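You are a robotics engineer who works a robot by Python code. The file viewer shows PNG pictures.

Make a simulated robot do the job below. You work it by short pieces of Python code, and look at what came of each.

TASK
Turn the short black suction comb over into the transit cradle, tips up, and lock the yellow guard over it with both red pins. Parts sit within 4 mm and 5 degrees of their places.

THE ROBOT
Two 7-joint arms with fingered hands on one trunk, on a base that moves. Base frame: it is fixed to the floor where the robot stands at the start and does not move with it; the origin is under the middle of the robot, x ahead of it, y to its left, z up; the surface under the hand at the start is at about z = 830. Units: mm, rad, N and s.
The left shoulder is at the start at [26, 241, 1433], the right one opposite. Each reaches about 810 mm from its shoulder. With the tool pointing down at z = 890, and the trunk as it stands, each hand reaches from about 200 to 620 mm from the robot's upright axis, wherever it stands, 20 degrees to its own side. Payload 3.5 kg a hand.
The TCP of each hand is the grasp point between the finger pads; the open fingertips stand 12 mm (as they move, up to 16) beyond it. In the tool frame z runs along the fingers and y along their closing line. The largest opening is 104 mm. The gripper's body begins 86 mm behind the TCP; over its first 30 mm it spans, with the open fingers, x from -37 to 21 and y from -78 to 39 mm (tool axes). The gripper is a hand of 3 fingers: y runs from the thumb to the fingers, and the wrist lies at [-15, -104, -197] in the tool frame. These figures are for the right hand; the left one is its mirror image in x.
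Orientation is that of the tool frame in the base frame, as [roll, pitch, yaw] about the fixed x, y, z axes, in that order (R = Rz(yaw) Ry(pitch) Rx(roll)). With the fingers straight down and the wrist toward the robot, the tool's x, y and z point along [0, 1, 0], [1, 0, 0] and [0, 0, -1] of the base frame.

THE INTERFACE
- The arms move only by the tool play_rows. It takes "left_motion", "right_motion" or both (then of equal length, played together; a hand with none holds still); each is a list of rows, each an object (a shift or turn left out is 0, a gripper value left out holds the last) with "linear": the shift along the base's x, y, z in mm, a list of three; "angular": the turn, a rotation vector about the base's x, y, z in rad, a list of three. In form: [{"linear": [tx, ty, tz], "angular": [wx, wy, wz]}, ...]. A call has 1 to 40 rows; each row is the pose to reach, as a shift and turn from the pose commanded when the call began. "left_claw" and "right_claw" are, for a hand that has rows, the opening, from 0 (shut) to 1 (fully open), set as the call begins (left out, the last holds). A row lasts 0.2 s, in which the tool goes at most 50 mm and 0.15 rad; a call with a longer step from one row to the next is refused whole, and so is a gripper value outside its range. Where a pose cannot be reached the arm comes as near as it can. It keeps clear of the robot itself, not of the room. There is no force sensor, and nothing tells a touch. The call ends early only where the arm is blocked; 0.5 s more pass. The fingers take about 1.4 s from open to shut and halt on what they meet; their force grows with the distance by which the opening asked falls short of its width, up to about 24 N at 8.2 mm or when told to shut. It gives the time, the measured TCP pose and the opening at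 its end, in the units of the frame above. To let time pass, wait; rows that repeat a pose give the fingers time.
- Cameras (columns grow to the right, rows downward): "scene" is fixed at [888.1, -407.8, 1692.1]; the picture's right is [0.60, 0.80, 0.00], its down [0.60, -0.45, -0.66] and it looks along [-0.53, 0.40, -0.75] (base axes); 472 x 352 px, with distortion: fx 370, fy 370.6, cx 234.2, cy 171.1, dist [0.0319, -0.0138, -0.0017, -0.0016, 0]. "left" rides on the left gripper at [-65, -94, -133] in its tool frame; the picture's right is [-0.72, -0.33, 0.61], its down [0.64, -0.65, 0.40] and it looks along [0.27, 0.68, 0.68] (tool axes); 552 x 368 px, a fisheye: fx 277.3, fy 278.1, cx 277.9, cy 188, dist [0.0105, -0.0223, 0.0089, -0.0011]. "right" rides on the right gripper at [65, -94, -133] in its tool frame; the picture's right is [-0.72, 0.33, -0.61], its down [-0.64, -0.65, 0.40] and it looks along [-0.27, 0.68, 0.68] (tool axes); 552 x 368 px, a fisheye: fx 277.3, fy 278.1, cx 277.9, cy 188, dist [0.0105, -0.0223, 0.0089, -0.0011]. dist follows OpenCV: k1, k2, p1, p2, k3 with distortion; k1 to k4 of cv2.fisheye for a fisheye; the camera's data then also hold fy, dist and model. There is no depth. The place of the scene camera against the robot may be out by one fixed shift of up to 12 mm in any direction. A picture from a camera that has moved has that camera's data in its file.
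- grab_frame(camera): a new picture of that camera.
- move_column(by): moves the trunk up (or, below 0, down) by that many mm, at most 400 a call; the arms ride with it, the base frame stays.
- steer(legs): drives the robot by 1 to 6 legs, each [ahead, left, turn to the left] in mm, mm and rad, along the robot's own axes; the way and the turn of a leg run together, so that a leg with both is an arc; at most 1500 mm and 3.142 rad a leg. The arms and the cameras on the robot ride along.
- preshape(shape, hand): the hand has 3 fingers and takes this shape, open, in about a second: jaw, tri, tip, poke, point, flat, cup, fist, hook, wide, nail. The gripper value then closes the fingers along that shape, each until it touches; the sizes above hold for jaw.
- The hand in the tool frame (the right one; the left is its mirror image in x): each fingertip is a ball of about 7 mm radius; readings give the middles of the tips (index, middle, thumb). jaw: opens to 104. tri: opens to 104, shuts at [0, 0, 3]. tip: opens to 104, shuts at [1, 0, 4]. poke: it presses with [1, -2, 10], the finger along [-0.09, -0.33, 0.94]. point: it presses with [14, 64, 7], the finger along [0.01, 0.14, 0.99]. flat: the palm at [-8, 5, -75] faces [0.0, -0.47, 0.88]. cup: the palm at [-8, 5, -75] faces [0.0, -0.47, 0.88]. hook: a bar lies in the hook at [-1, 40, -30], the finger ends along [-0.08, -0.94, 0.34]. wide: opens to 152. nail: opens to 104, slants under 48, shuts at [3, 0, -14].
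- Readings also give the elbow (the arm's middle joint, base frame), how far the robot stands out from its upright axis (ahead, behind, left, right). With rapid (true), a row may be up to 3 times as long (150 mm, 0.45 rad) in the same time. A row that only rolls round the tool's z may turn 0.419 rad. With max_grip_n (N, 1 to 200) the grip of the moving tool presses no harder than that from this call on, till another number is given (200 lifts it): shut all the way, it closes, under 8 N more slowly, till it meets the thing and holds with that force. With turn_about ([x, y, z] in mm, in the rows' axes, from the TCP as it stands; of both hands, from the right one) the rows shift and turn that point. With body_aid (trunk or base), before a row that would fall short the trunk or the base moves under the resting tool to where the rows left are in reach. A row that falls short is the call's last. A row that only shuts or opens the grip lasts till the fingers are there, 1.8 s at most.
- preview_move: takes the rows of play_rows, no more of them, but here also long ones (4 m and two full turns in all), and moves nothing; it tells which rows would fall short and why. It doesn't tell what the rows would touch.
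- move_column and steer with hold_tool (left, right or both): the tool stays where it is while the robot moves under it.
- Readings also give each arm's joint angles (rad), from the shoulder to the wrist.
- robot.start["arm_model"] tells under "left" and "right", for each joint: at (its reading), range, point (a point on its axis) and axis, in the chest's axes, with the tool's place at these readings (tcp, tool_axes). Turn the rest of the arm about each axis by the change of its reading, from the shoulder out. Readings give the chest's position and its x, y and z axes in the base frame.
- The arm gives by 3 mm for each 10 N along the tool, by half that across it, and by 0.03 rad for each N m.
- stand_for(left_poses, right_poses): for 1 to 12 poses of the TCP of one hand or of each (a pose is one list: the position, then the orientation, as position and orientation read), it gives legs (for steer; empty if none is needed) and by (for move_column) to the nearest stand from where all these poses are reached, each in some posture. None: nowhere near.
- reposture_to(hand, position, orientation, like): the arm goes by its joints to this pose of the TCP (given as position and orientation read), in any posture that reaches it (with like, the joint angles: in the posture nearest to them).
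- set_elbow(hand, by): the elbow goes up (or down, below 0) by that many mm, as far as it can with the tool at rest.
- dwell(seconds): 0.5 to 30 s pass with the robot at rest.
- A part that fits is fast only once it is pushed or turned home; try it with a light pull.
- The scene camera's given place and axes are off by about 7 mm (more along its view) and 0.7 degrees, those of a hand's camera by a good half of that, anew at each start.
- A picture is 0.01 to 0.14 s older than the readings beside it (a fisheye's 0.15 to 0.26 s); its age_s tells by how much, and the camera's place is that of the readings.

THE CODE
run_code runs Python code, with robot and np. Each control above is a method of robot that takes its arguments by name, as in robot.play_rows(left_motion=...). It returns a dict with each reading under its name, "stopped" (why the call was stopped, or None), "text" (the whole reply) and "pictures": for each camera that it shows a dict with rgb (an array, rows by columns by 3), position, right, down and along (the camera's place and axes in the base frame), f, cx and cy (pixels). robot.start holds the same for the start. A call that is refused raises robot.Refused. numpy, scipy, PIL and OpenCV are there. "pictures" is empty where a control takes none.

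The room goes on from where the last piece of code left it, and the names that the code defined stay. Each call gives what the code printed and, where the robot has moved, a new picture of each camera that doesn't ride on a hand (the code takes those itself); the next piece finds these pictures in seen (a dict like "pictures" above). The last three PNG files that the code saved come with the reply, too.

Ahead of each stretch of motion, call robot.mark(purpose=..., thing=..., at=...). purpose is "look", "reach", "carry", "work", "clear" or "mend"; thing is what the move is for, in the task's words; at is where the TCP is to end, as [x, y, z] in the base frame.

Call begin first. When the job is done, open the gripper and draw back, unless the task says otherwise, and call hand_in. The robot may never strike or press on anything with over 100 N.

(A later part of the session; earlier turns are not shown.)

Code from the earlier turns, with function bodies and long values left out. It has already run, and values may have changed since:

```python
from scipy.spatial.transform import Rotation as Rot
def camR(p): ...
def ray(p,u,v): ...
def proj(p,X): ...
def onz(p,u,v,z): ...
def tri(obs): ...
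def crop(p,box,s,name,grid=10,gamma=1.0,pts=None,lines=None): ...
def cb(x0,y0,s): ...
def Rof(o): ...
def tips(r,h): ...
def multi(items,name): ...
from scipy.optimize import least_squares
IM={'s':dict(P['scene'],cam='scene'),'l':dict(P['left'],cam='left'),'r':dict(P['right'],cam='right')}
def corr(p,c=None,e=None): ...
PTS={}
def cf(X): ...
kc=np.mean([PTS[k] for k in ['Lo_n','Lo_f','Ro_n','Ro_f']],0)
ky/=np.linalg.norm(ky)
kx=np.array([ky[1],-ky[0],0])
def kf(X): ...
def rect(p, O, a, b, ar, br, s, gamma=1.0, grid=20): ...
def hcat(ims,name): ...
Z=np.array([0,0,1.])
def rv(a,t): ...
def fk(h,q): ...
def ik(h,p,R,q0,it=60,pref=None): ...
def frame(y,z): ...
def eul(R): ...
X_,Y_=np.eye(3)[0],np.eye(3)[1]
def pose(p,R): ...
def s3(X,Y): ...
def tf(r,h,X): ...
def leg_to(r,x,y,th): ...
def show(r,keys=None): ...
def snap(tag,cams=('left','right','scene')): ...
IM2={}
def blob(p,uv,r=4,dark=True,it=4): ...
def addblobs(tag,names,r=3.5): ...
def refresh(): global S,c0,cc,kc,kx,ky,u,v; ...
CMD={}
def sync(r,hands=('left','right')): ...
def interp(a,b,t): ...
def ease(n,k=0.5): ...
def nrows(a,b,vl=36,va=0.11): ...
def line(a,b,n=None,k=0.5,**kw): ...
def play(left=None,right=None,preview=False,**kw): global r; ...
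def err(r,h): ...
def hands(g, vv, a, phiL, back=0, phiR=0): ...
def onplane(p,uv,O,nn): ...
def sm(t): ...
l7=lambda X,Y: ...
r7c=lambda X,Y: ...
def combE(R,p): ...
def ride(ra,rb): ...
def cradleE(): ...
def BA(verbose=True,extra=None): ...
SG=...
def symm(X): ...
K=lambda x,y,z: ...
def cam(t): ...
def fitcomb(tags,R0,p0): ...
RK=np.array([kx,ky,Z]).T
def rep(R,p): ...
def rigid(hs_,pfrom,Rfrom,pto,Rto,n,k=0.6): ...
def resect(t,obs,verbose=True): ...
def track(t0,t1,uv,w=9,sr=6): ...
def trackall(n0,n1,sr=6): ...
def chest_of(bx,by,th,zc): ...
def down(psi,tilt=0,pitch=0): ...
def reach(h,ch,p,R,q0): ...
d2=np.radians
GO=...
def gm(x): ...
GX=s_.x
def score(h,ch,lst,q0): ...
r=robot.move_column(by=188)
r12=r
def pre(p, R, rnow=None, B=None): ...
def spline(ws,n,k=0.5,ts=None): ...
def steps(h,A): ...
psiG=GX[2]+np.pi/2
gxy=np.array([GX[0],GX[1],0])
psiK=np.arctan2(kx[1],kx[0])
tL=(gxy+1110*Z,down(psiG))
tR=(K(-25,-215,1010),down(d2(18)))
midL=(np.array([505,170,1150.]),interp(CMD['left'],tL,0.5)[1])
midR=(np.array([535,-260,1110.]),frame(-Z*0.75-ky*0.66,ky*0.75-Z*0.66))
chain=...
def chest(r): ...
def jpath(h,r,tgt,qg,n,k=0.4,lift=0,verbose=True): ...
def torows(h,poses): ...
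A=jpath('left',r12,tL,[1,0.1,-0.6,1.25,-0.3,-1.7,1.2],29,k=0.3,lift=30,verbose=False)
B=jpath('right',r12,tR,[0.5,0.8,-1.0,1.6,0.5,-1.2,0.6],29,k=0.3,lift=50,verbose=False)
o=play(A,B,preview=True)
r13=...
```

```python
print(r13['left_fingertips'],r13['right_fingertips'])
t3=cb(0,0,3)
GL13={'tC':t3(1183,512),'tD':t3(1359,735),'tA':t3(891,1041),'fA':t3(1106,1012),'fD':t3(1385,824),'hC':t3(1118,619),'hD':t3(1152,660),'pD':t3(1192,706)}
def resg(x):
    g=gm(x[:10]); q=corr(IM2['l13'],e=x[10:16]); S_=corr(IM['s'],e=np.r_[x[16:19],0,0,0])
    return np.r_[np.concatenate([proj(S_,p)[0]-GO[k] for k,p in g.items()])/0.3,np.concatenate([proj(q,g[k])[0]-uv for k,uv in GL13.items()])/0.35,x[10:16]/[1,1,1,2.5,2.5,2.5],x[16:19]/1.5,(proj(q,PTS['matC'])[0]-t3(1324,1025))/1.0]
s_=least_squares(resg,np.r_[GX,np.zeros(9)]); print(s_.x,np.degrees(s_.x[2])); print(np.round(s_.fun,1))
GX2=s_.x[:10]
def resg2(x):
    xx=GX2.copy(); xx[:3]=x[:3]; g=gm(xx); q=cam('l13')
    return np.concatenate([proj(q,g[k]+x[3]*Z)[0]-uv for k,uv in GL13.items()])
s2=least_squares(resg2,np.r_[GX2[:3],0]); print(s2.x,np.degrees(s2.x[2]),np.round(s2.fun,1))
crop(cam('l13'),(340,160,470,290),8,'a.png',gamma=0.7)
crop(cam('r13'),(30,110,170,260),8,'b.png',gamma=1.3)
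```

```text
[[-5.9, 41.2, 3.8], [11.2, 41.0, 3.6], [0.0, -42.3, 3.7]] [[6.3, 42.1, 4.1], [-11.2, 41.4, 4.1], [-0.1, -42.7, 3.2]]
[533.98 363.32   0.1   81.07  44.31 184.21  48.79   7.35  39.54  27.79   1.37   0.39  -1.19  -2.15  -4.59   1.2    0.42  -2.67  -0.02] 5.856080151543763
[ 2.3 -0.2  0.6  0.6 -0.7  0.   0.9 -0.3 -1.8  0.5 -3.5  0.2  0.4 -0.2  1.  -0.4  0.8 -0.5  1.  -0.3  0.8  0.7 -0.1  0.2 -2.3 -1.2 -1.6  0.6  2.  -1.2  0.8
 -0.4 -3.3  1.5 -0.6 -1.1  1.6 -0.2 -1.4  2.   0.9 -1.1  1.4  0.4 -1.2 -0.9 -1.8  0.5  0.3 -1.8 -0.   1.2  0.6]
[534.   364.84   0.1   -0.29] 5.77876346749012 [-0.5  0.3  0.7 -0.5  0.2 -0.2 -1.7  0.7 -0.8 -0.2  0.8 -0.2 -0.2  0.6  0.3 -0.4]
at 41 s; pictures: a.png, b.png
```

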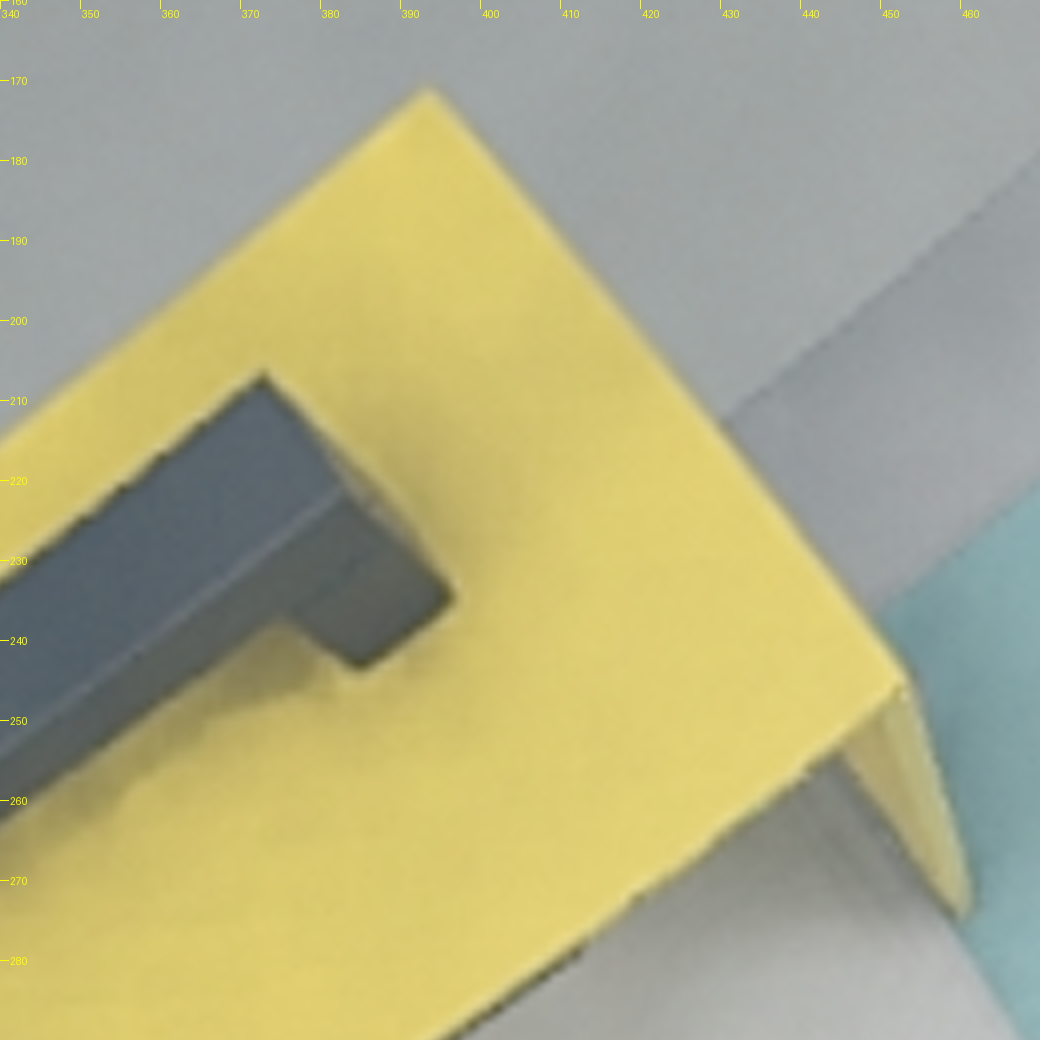

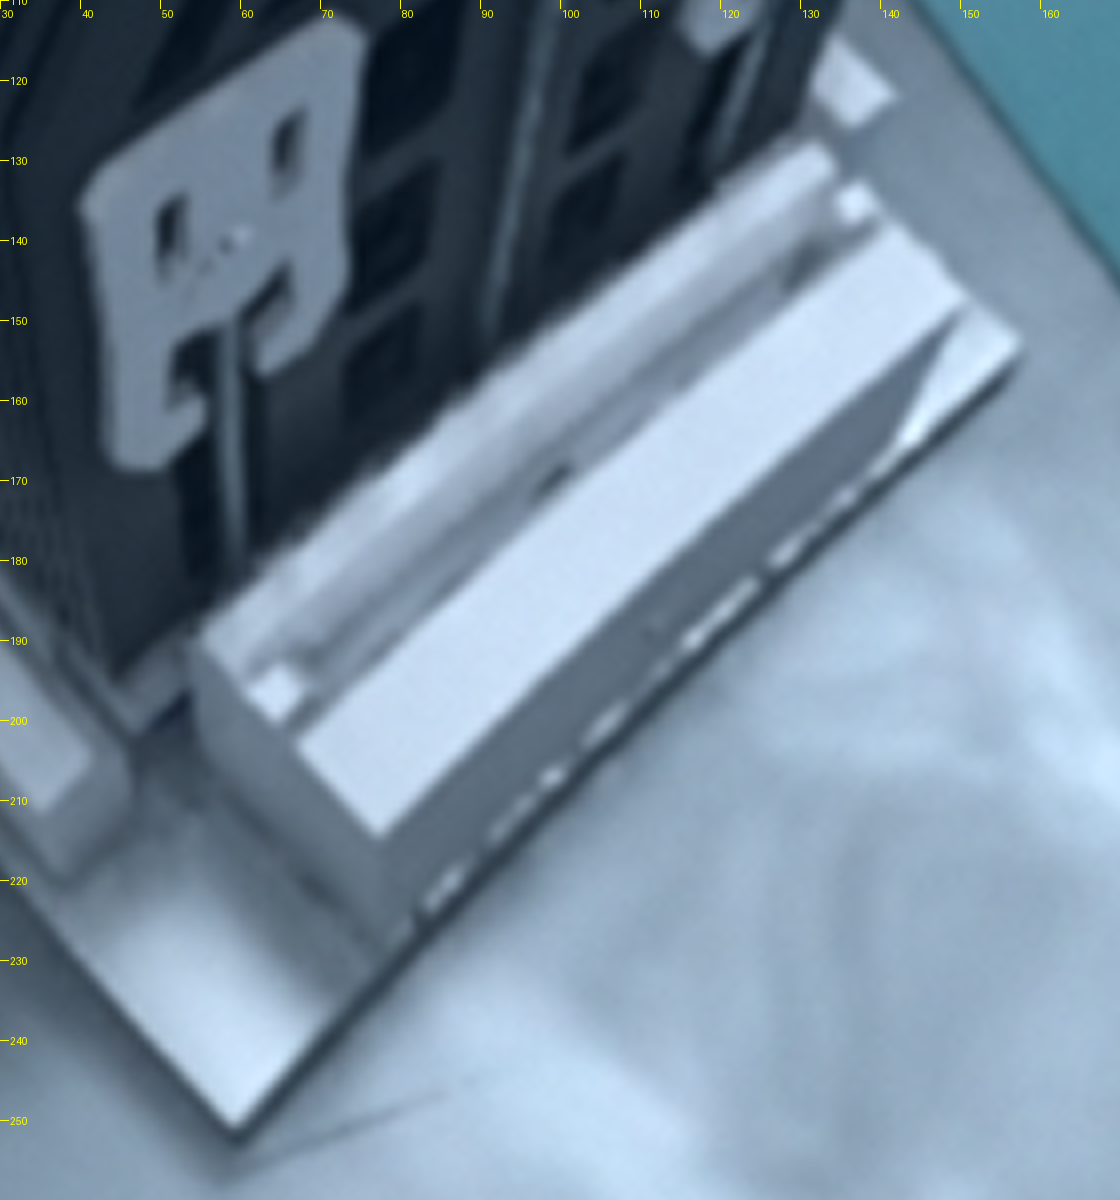

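```python
psiG=d2(5.8)+np.pi/2
def aim(h,p,R,rr=None,g=1.0):
    ep,ew=err(rr or r,h); return (np.array(p,float)-g*ep,Rot.from_rotvec(-g*ew/1000).as_matrix()@R)
tg=aim('left',[534,364.5,1050],down(psiG),r13,0.7)
robot.mark(purpose='reach',thing='yellow guard',at=[534,364.5,1050])
play(line(CMD['left'],tg,5,k=0.8),left_claw=0.3); show(r); print(err(r,'left'))
r14=r; snap('14',('left',))
play([CMD['left']],left_claw=0.0); print(r['left_position'],r['left_grip_width'],r['left_fingertips'],err(r,'left'))
r15=r; snap('15',('left','scene'))
multi([(cam('l14'),(180,100,480,368),3,dict(grid=20,gamma=0.7)),(cam('l15'),(180,100,480,368),3,dict(grid=20,gamma=0.7))],'a.png');crop(cam('s15'),(320,50,450,210),6,'c.png',grid=20)
```

```text
stopped: None
  clock 42.9
  left_position [534.5, 366.2, 1050.5]
  left_orientation [-3.141, -0.003, -3.049]
  left_grip_width 44.3
  left_joint angles [1.353, 0.738, -1.515, 1.126, 0.831, -1.578, 1.888]
  left_elbow [254.7, 278.2, 1300.1]
  right_position [540.6, -307.2, 1010.2]
  right_orientation [3.141, -0.002, 1.877]
  right_grip_width 68.1
  right_joint angles [0.974, 1.007, -1.421, 2.187, 0.456, -1.192, 1.265]
  right_elbow [375.8, -618.9, 1257.2]
  robot x, y, heading [90.5, -194.5, 0.229]
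  chest position [102.1, -191.0, 1362.0]
(array([-0.35,  0.27,  2.11]), array([-0.53,  3.67, -4.25]))
[534.5, 366.2, 1050.6] 10.8 [[-6.8, 12.3, 4.7], [11.3, 11.9, 4.0], [0.1, -13.0, 2.9]] (array([-0.35,  0.27,  2.21]), array([-2.53,  3.48, -4.25]))
at 45 s; pictures: scene, a.png, c.png
```

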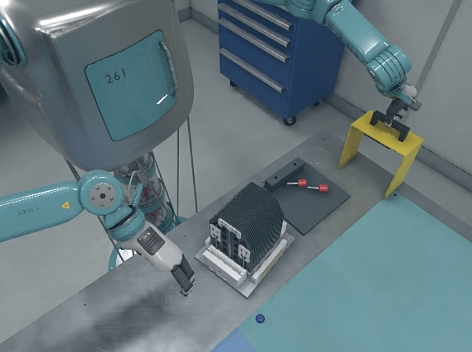

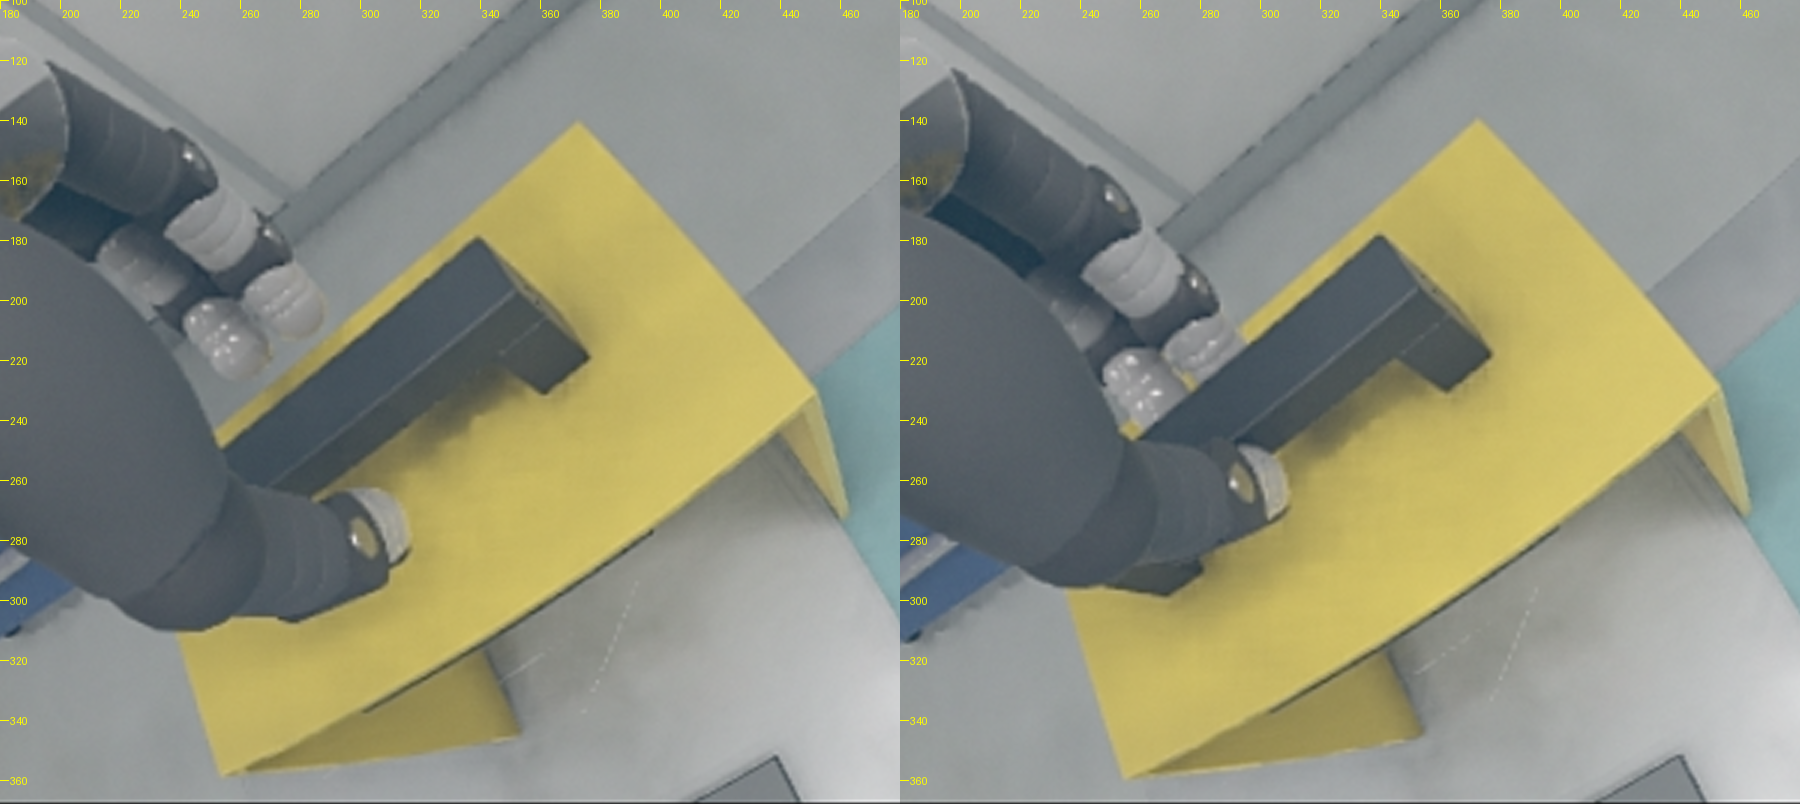

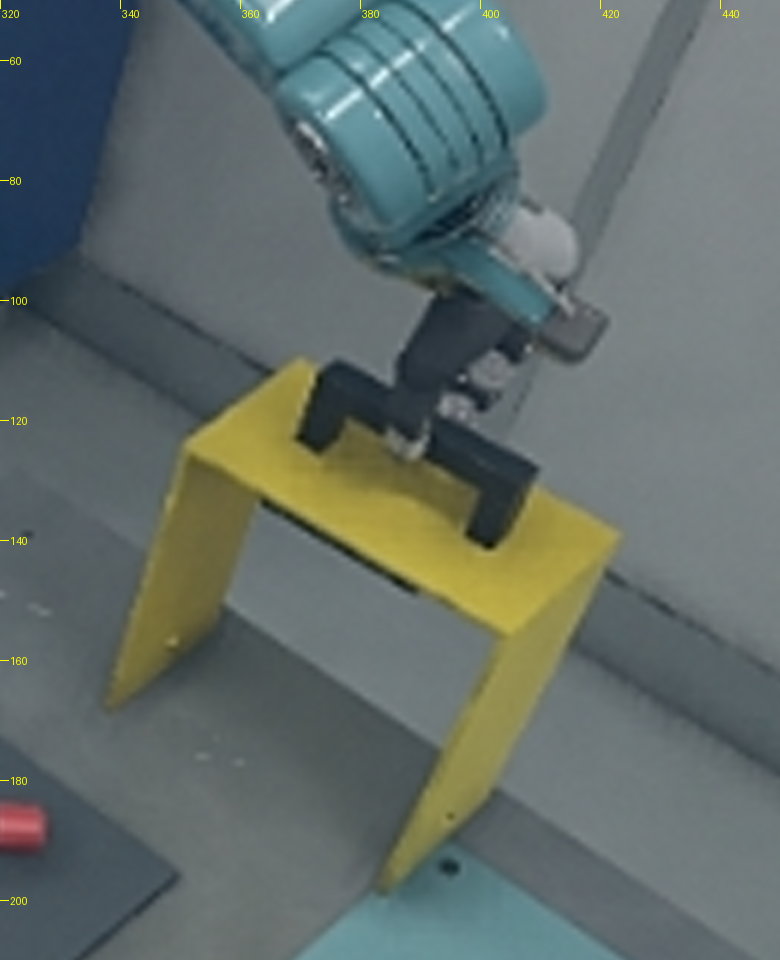

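```python
robot.mark(purpose='carry',thing='yellow guard',at=[float(kc[0]),float(kc[1]),1066])
play(line(CMD['left'],(CMD['left'][0]+np.array([0,-4,55]),CMD['left'][1]),5,k=0.6)); print(r['left_position'],r['left_grip_width'],r['left_fingertips'],err(r,'left'))
r16=r; snap('16',('left','scene'))
multi([(cam('l15'),(180,100,480,368),3,dict(grid=20,gamma=0.7)),(cam('l16'),(180,100,480,368),3,dict(grid=20,gamma=0.7))],'a.png');crop(cam('s16'),(320,50,450,210),6,'c.png',grid=20)
ws=[CMD['left'],(np.array([528,325,1185.]),down(d2(84))),(np.array([505,200,1258.]),down(d2(55))),(K(0,140,1272),down(d2(27))),(K(0,0,1268),down(psiK))]
A=spline(ws,24,0.6); print(steps('left',A))
o=play(A+line(A[-1],(K(0,0,1060),down(psiK)),6),preview=True)
```

```text
[534.1, 361.9, 1104.3] 9.6 [[-5.3, 11.6, 3.9], [11.6, 12.7, 4.0], [0.1, -13.0, 2.9]] (array([-0.75, -0.03,  0.91]), array([-2.53,  3.48, -4.25]))
(np.float64(30.689384690026134), np.float64(0.09403791622901184))
every row is in reach
left fingertips at the last pose, as now bent (base frame): [[524.0, -94.0, 1057.0], [520.0, -78.0, 1057.0], [499.0, -95.0, 1058.0]]
at 46 s; pictures: scene, a.png, c.png
```

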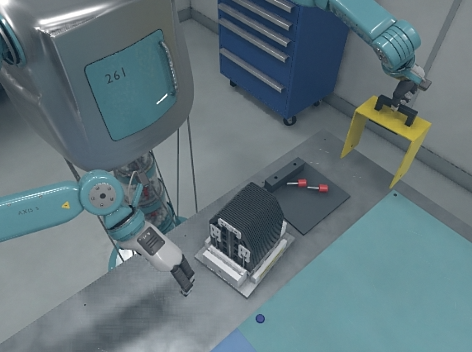

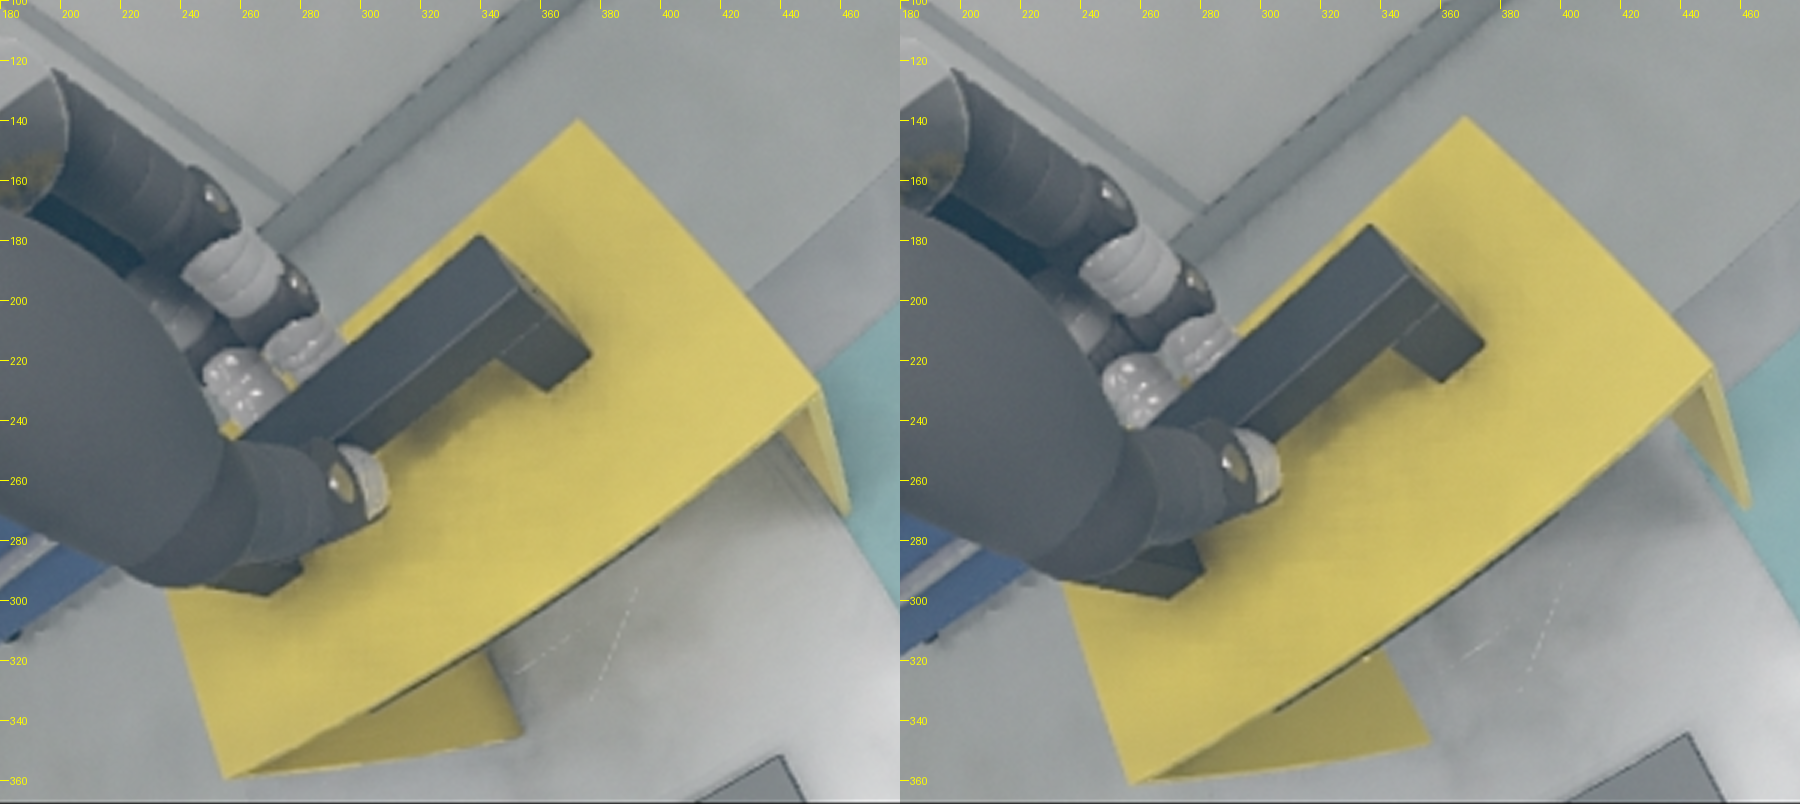

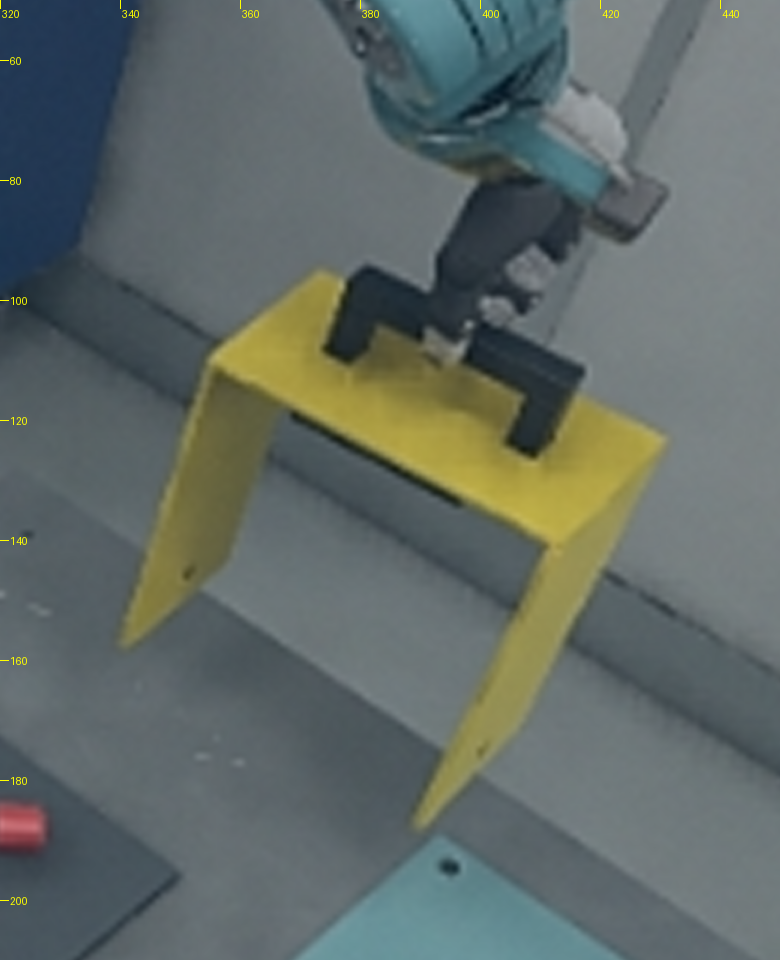

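```python
Lh,Wh,Hh=81.3,44.5,184.0
GM={'tA':(-Lh,-Wh,Hh),'tB':(-Lh,Wh,Hh),'tC':(Lh,Wh,Hh),'tD':(Lh,-Wh,Hh),'fA':(-Lh,-Wh,0),'fB':(-Lh,Wh,0),'fC':(Lh,Wh,0),'fD':(Lh,-Wh,0),'fAi':(-Lh+2.5,-Wh,0),'hC':(48.8,7.2,Hh+39.5),'hD':(48.8,-7.2,Hh+39.5),'pD':(48.8,-7.2,Hh),'pA':(-48.8,-7.2,Hh)}
def fitg(obs,R0,p0):
    def res(x):
        R=Rot.from_rotvec(x[3:]).as_matrix()@R0;p=p0+x[:3]
        return np.concatenate([proj(cam(t),p+R@np.array(GM[k]))[0]-uv for t,o in obs.items() for k,uv in o.items()])
    s=least_squares(res,np.zeros(6),x_scale=[1,1,1,.01,.01,.01]);x=s.x
    print('res',np.round(s.fun,1))
    return Rot.from_rotvec(x[3:]).as_matrix()@R0,p0+x[:3]
c3=cb(180,100,3); c3b=lambda X,Y:c3(X-900,Y); s6=cb(320,50,6)
o14={'tC':c3(578,121),'tD':c3(818,391),'tA':c3(220,778),'fA':c3(522,738),'fD':c3(849,518),'hC':c3(479,236),'hD':c3(519,288),'pD':c3(591,356)}
Rg,pg=fitg({'l14':o14},rv(Z,d2(5.8)),np.array([534,364.5,831.])); print(pg,1000*Rot.from_matrix(Rg@rv(Z,-d2(5.8))).as_rotvec())
o16={'tC':c3b(1465,115),'tD':c3b(1714,367),'tA':c3b(1131,785),'fA':c3b(1432,744),'fD':c3b(1751,511),'hC':c3b(1370,223),'hD':c3b(1410,272),'pD':c3b(1486,343)}
Rg,pg=fitg({'l16':o16},rv(Z,d2(5.8)),np.array([534,360,885.])); print(pg,1000*Rot.from_matrix(Rg@rv(Z,-d2(5.8))).as_rotvec())
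Rg2,pg2=fitg({'s16':{'tA':s6(209,358),'tB':s6(321,268),'tC':s6(669,438),'tD':s6(555,545),'fA':s6(120,650),'fD':s6(418,832)}},rv(Z,d2(5.8)),np.array([534,360,885.])); print(pg2,1000*Rot.from_matrix(Rg2@rv(Z,-d2(5.8))).as_rotvec())
RG=rv(Z,psiK-np.pi/2)
def handfor(h,Ro,po,Rto,pto):
    Q=Rto@Ro.T; return (pto+Q@(CMD[h][0]-po),Q@CMD[h][1])
tg=handfor('left',Rg,pg,RG,K(0,0,1048)); print(tg,kf(tg[0]))
```

```text
res [ 0.3 -0.   0.1 -0.1  0.5 -0.  -0.7  0.2  0.1 -0.2  0.  -0.3 -0.7  0.   0.3  0.5]
[534.71 364.87 829.81] [ -0.38  -4.41 -12.92]
res [ 0.2  0.3 -0.1 -0.6 -0.3 -0.3 -0.6  0.4  0.5 -0.9  0.1  0.1 -0.2  0.   0.4  0.7]
[534.61 357.91 885.21] [-12.99  -9.97  31.16]
res [-0.3  0.1  0.2 -0.1 -0.3 -0.   0.3 -0.   0.3 -0.1 -0.2  0.2]
[538.2  356.46 885.69] [13.48 -7.7  26.94]
(array([ 512.96,  -93.79, 1266.2 ]), array([[-0.21,  0.98,  0.01],
       [ 0.98,  0.21,  0.01],
       [ 0.01,  0.01, -1.  ]])) [   0.89   -2.6  1266.2 ]
at 46 s; pictures: none, as the robot has not moved
```

```python
ws=[CMD['left'],(np.array([528,325,1185.]),down(d2(83))),(np.array([505,200,1258.]),down(d2(53))),(K(0,140,1272),down(d2(25))),tg]
A=spline(ws,24,0.7); print(steps('left',A))
play(A); show(r); print(err(r,'left'))
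r17=r; snap('17')
def gE(R,p):
    E=[];f=lambda a:p+R@np.array(a,float)
    for s_ in (-1,1):
        E+=[(f((s_*Lh,-Wh,0)),f((s_*Lh,Wh,0))),(f((s_*Lh,-Wh,Hh)),f((s_*Lh,Wh,Hh))),(f((-Lh,s_*Wh,Hh)),f((Lh,s_*Wh,Hh)))]
        for t in (-1,1): E.append((f((s_*Lh,t*Wh,0)),f((s_*Lh,t*Wh,Hh))))
    return E
crop(cam('l17'),(180,100,552,368),4,'a.png',grid=20,pts=[K(0,0,1048)+RG@np.array(x) for x in GM.values()]);crop(cam('r17'),(0,0,276,268),4,'b.png',grid=20,lines=gE(RG,K(0,0,1048)));crop(cam('s17'),(180,70,320,300),5,'c.png',grid=20,pts=[K(0,0,1048)+RG@np.array(x) for x in GM.values()])
```

```text
(np.float64(32.46713974326621), np.float64(0.09949347301871246))
stopped: None
  clock 51.4
  left_position [514.0, -93.7, 1265.8]
  left_orientation [3.133, -0.014, 1.785]
  left_grip_width 8.8
  left_joint angles [1.843, 0.272, -1.468, 1.897, 1.18, -1.684, 1.566]
  left_elbow [338.1, 160.8, 1429.5]
  right_position [540.8, -307.3, 1010.0]
  right_orientation [3.141, -0.002, 1.877]
  right_grip_width 68.1
  right_joint angles [0.993, 1.009, -1.438, 2.19, 0.459, -1.192, 1.274]
  right_elbow [377.8, -623.0, 1256.9]
  robot x, y, heading [90.5, -194.5, 0.229]
  chest position [102.1, -190.9, 1361.5]
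(array([ 1.04,  0.09, -0.4 ]), array([ 4.67,  5.89, -1.03]))
at 51 s; pictures: scene, a.png, b.png, c.png
```

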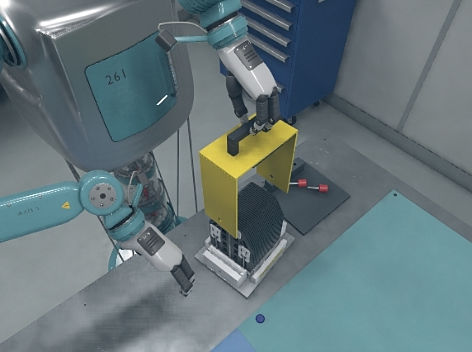

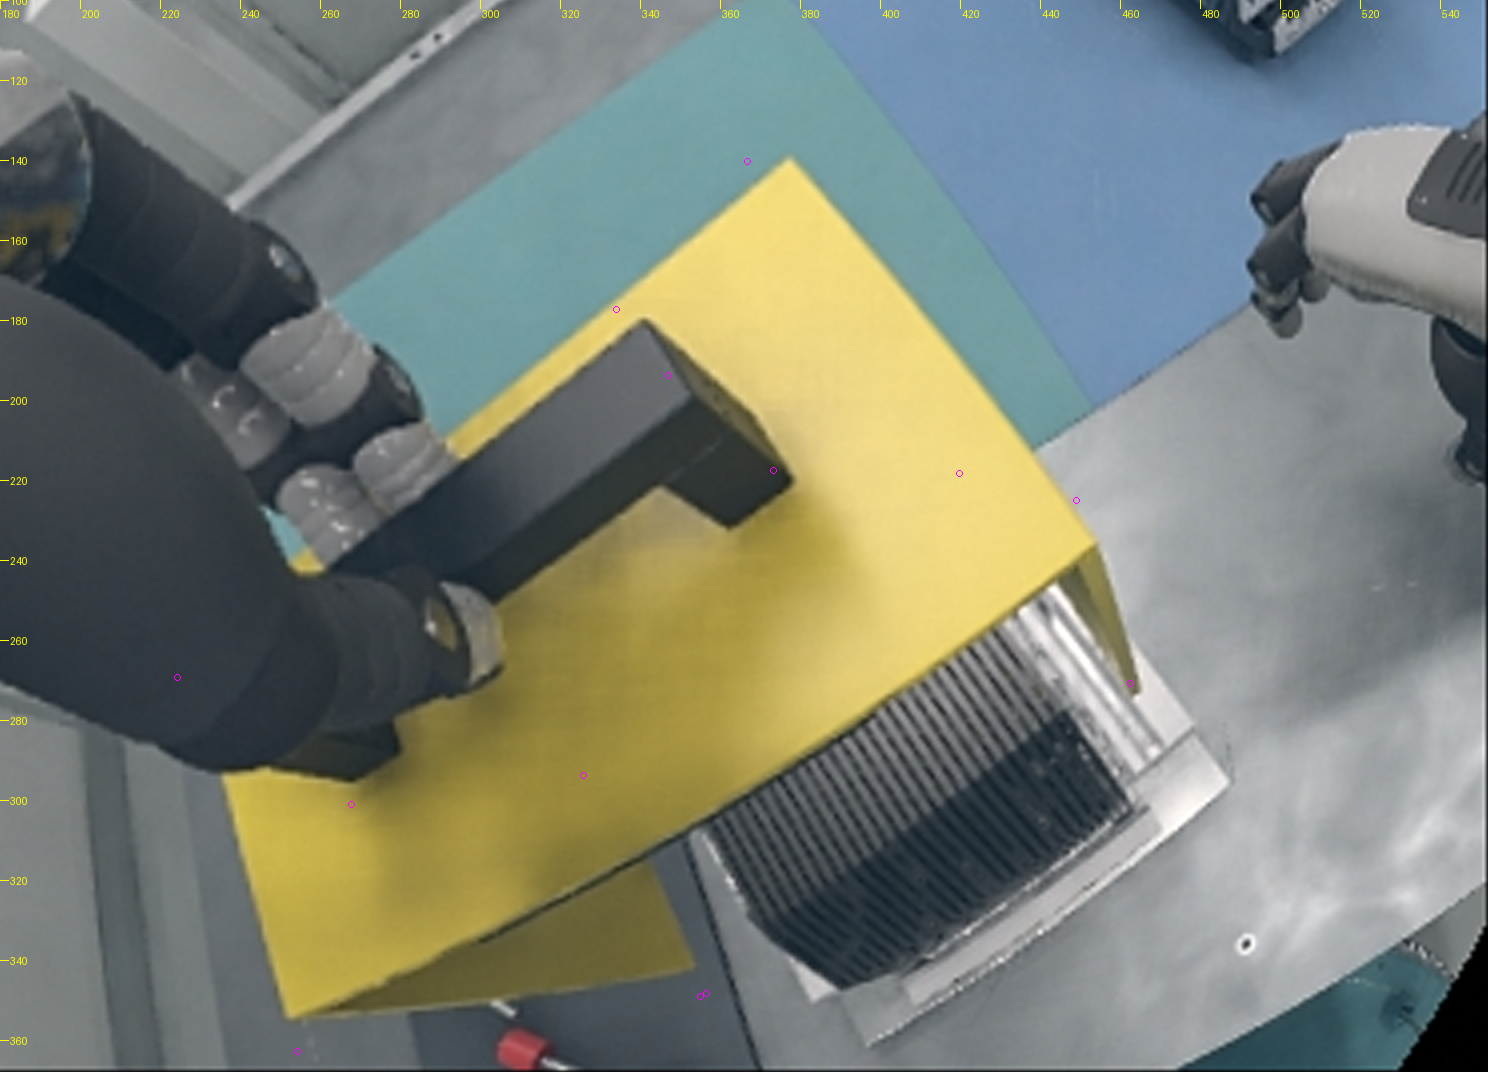

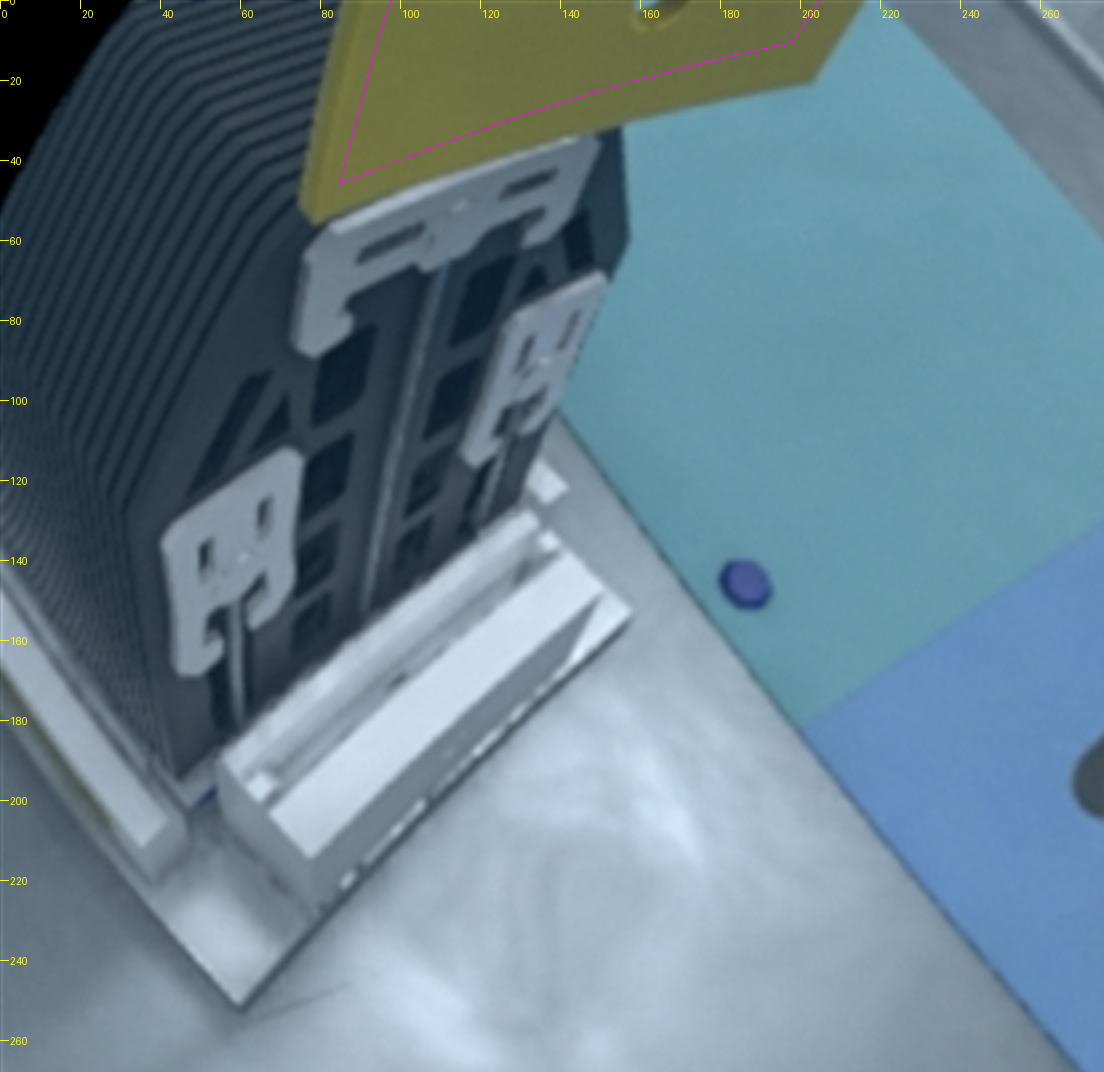

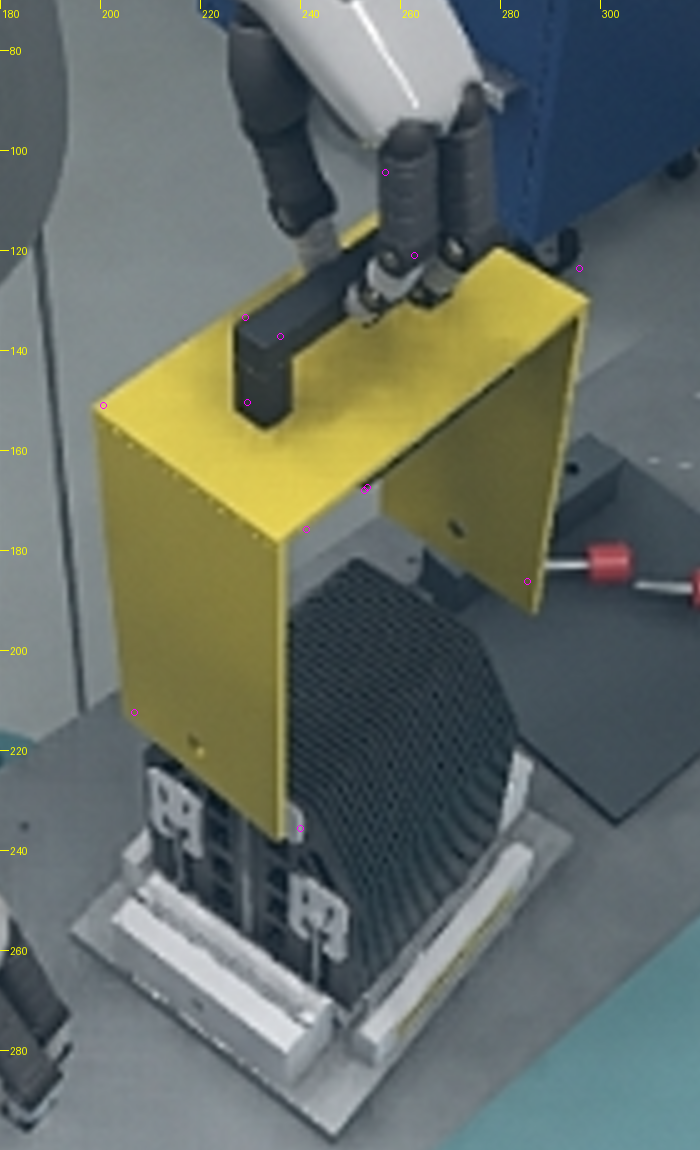

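```python
print(r17['left_fingertips'])
e8=cb(30,110,8)
RC13={'Ro_n':e8(379,839),'Ro_f':e8(968,301),'pl_nR':e8(234,1130),'wf_oR':e8(899,93),'wn_oR':e8(45,815),'Rs_n':e8(277,693),'Rs_f':e8(854,201),'dot':(186.4,146)}
resect('r17',RC13)
a4=cb(180,100,4);b4=cb(0,0,4);c5=cb(180,70,5)
resect('l17',{'screw2':a4(1246,943),'pl_nR':a4(1230,781),'pl_nL':a4(866,1046)})
o17={'l17':{'tC':a4(790,156),'tD':a4(1097,542),'tA':a4(287,1020),'fA':a4(694,968),'fD':a4(1139,693),'hC':a4(645,318),'hD':a4(692,396),'pD':a4(795,482)},
 's17':{'tD':c5(92,405),'tC':c5(281,541),'tB':c5(590,300),'fD':c5(123,719),'fC':c5(281,843),'fB':c5(538,615)},
 'r17':{'fD':b4(316,226),'fC':b4(813,82)}}
def repg(R,p): print('guard in cradle',kf(p),'rot mrad',1000*Rot.from_matrix(R@RG.T).as_rotvec()@RK)
for tg_ in (['l17'],['s17'],['l17','s17','r17']):
    Rg,pg=fitg({t:o17[t] for t in tg_},RG,K(0,0,1048)); repg(Rg,pg)
print('handle centre in tool',tf(r17,'left',pg+Rg@np.array([0,0,Hh+32.5])))
multi([(cam('l15'),(230,160,330,290),6,dict(grid=20,gamma=0.7)),(cam('l16'),(230,160,330,290),6,dict(grid=20,gamma=0.7)),(cam('l17'),(230,160,330,290),6,dict(grid=20,gamma=0.7))],'a.png')
crop(cam('s17'),(220,95,290,160),12,'c.png',gamma=0.7,pts=tips(r17,'left'))
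```

```text
[[-7.0, 10.9, 4.5], [9.6, 12.2, 3.7], [0.7, -13.0, 2.7]]
r17 eps [ 0.46 -1.41 -0.94  1.    0.36  0.81] res [-0.  -0.1  0.3 -0.7  0.2  0.1 -0.6  0.1 -0.8 -0.1  0.2 -0.   0.   0.5  0.3  0. ]
l17 eps [ 0.43  0.3   0.37 -1.05 -0.49 -1.48] res [-0.3 -0.4 -0.1  0.2  0.5  0.2]
res [-0.1  0.1  0.1  0.3  0.3 -0.  -0.5  0.1  0.4 -0.2 -0.2  0.1  0.1 -0.5  0.   0.1]
guard in cradle [   2.75   -4.82 1047.2 ] rot mrad [-13.01 -16.98 -84.93]
res [ 0.4  0.  -0.2  0.1 -0.  -0.4  0.6 -0.3 -0.4  0.6 -0.3 -0.1]
guard in cradle [   6.31   -8.58 1048.1 ] rot mrad [-10.76 -10.04 -88.73]
res [-0.1  0.4 -0.7 -0.   1.1 -1.1 -0.4 -0.7 -0.  -0.6  0.1  0.2  0.2 -0.5 -0.  -0.1  0.5 -1.3 -0.3 -2.  -0.8 -1.8  0.9 -1.3 -0.2 -0.9 -0.5 -1.2  0.4  0.2 -0.6
  1.1]
guard in cradle [   3.74   -4.91 1045.97] rot mrad [-13.45 -17.73 -86.12]
handle centre in tool [ 0.81 -1.95  3.38]
at 51 s; pictures: a.png, c.png
```

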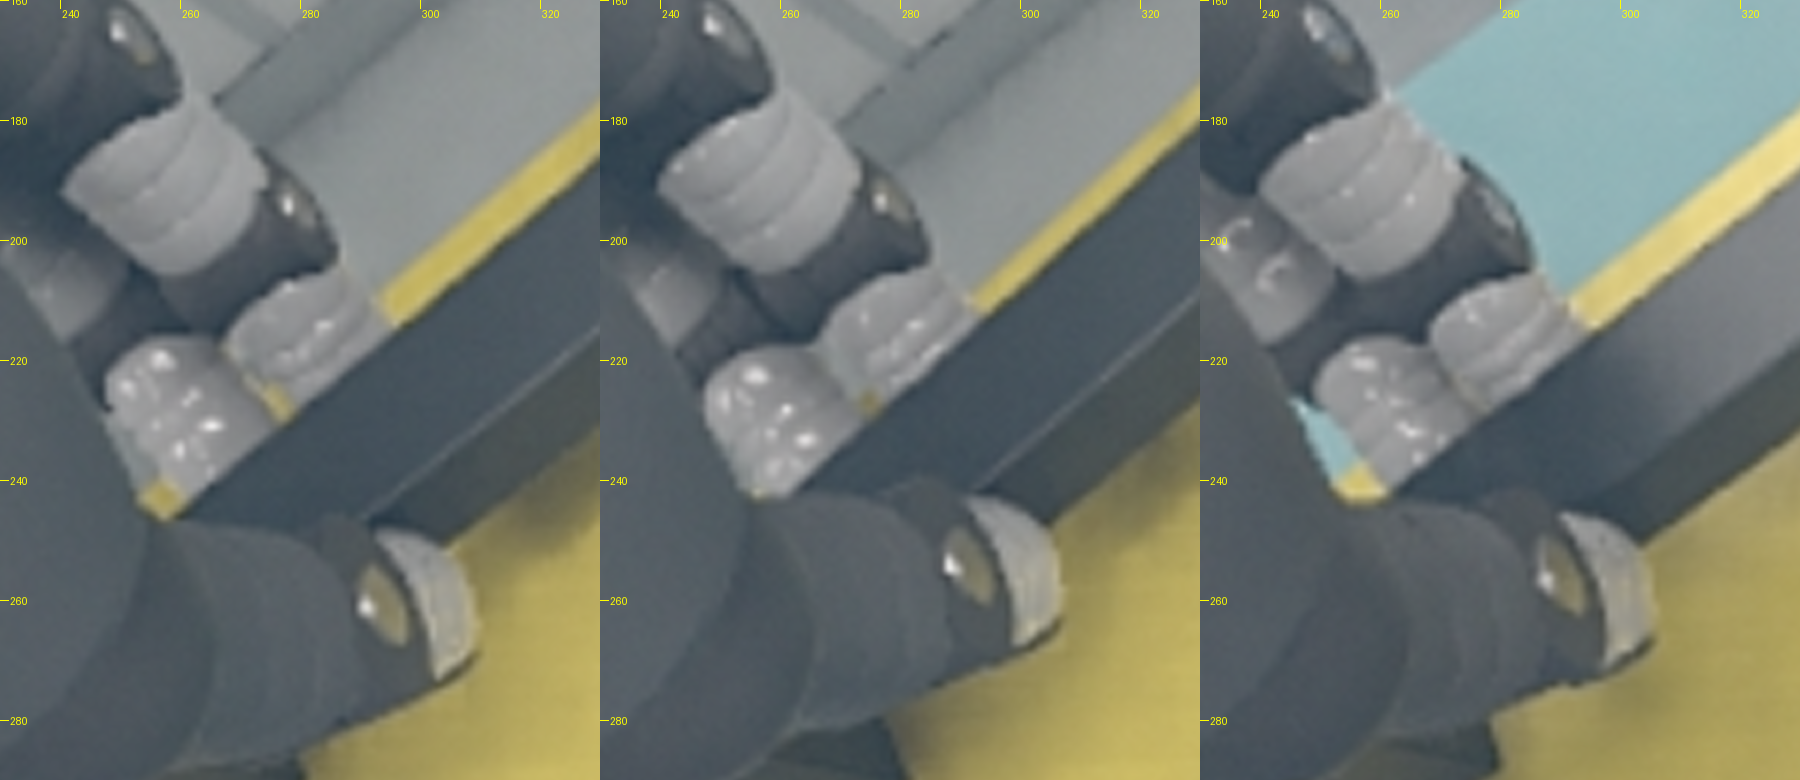

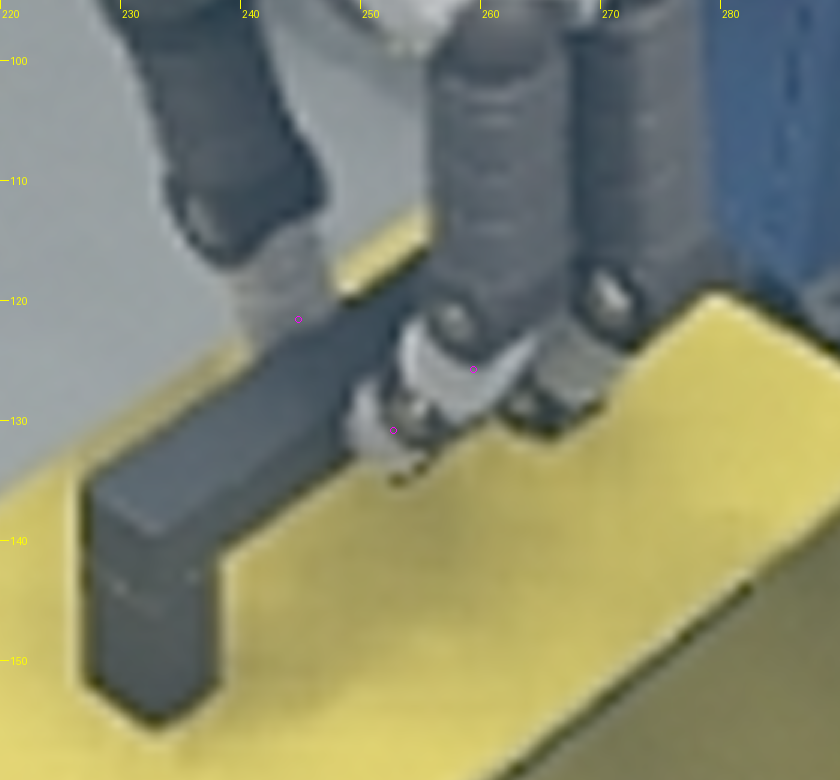

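```python
A=[]
for t in ease(14,0.8):
    c_=sm(t/0.4); p,R=interp((pg,Rg),(K(0,0,0),RG),c_); p=np.array([p[0],p[1],pg[2]+(899-pg[2])*t])
    A.append(handfor('left',Rg,pg,R,p))
print(steps('left',A))
robot.mark(purpose='carry',thing='yellow guard',at=[float(kc[0]),float(kc[1]),1066])
play(A); print(r['left_position'],r['left_grip_width'],r['left_fingertips'],err(r,'left'))
r18=r; snap('18')
gp=[K(0,0,899)+RG@np.array(x) for x in GM.values()]
crop(cam('l18'),(180,100,552,368),4,'a.png',grid=20,pts=gp);crop(cam('r18'),(30,110,170,260),8,'b.png',grid=20,pts=gp);crop(cam('s18'),(180,130,320,305),6,'c.png',grid=20,pts=gp)
```

```text
(np.float64(15.180664712570694), np.float64(0.027458930505106314))
[511.6, -91.4, 1120.0] 8.7 [[-7.0, 10.9, 4.5], [10.0, 10.8, 4.0], [-0.3, -14.1, 3.5]] (array([-1.  ,  0.56,  0.74]), array([ 3.59, -0.65, -4.98]))
at 55 s; pictures: scene, a.png, b.png, c.png
```

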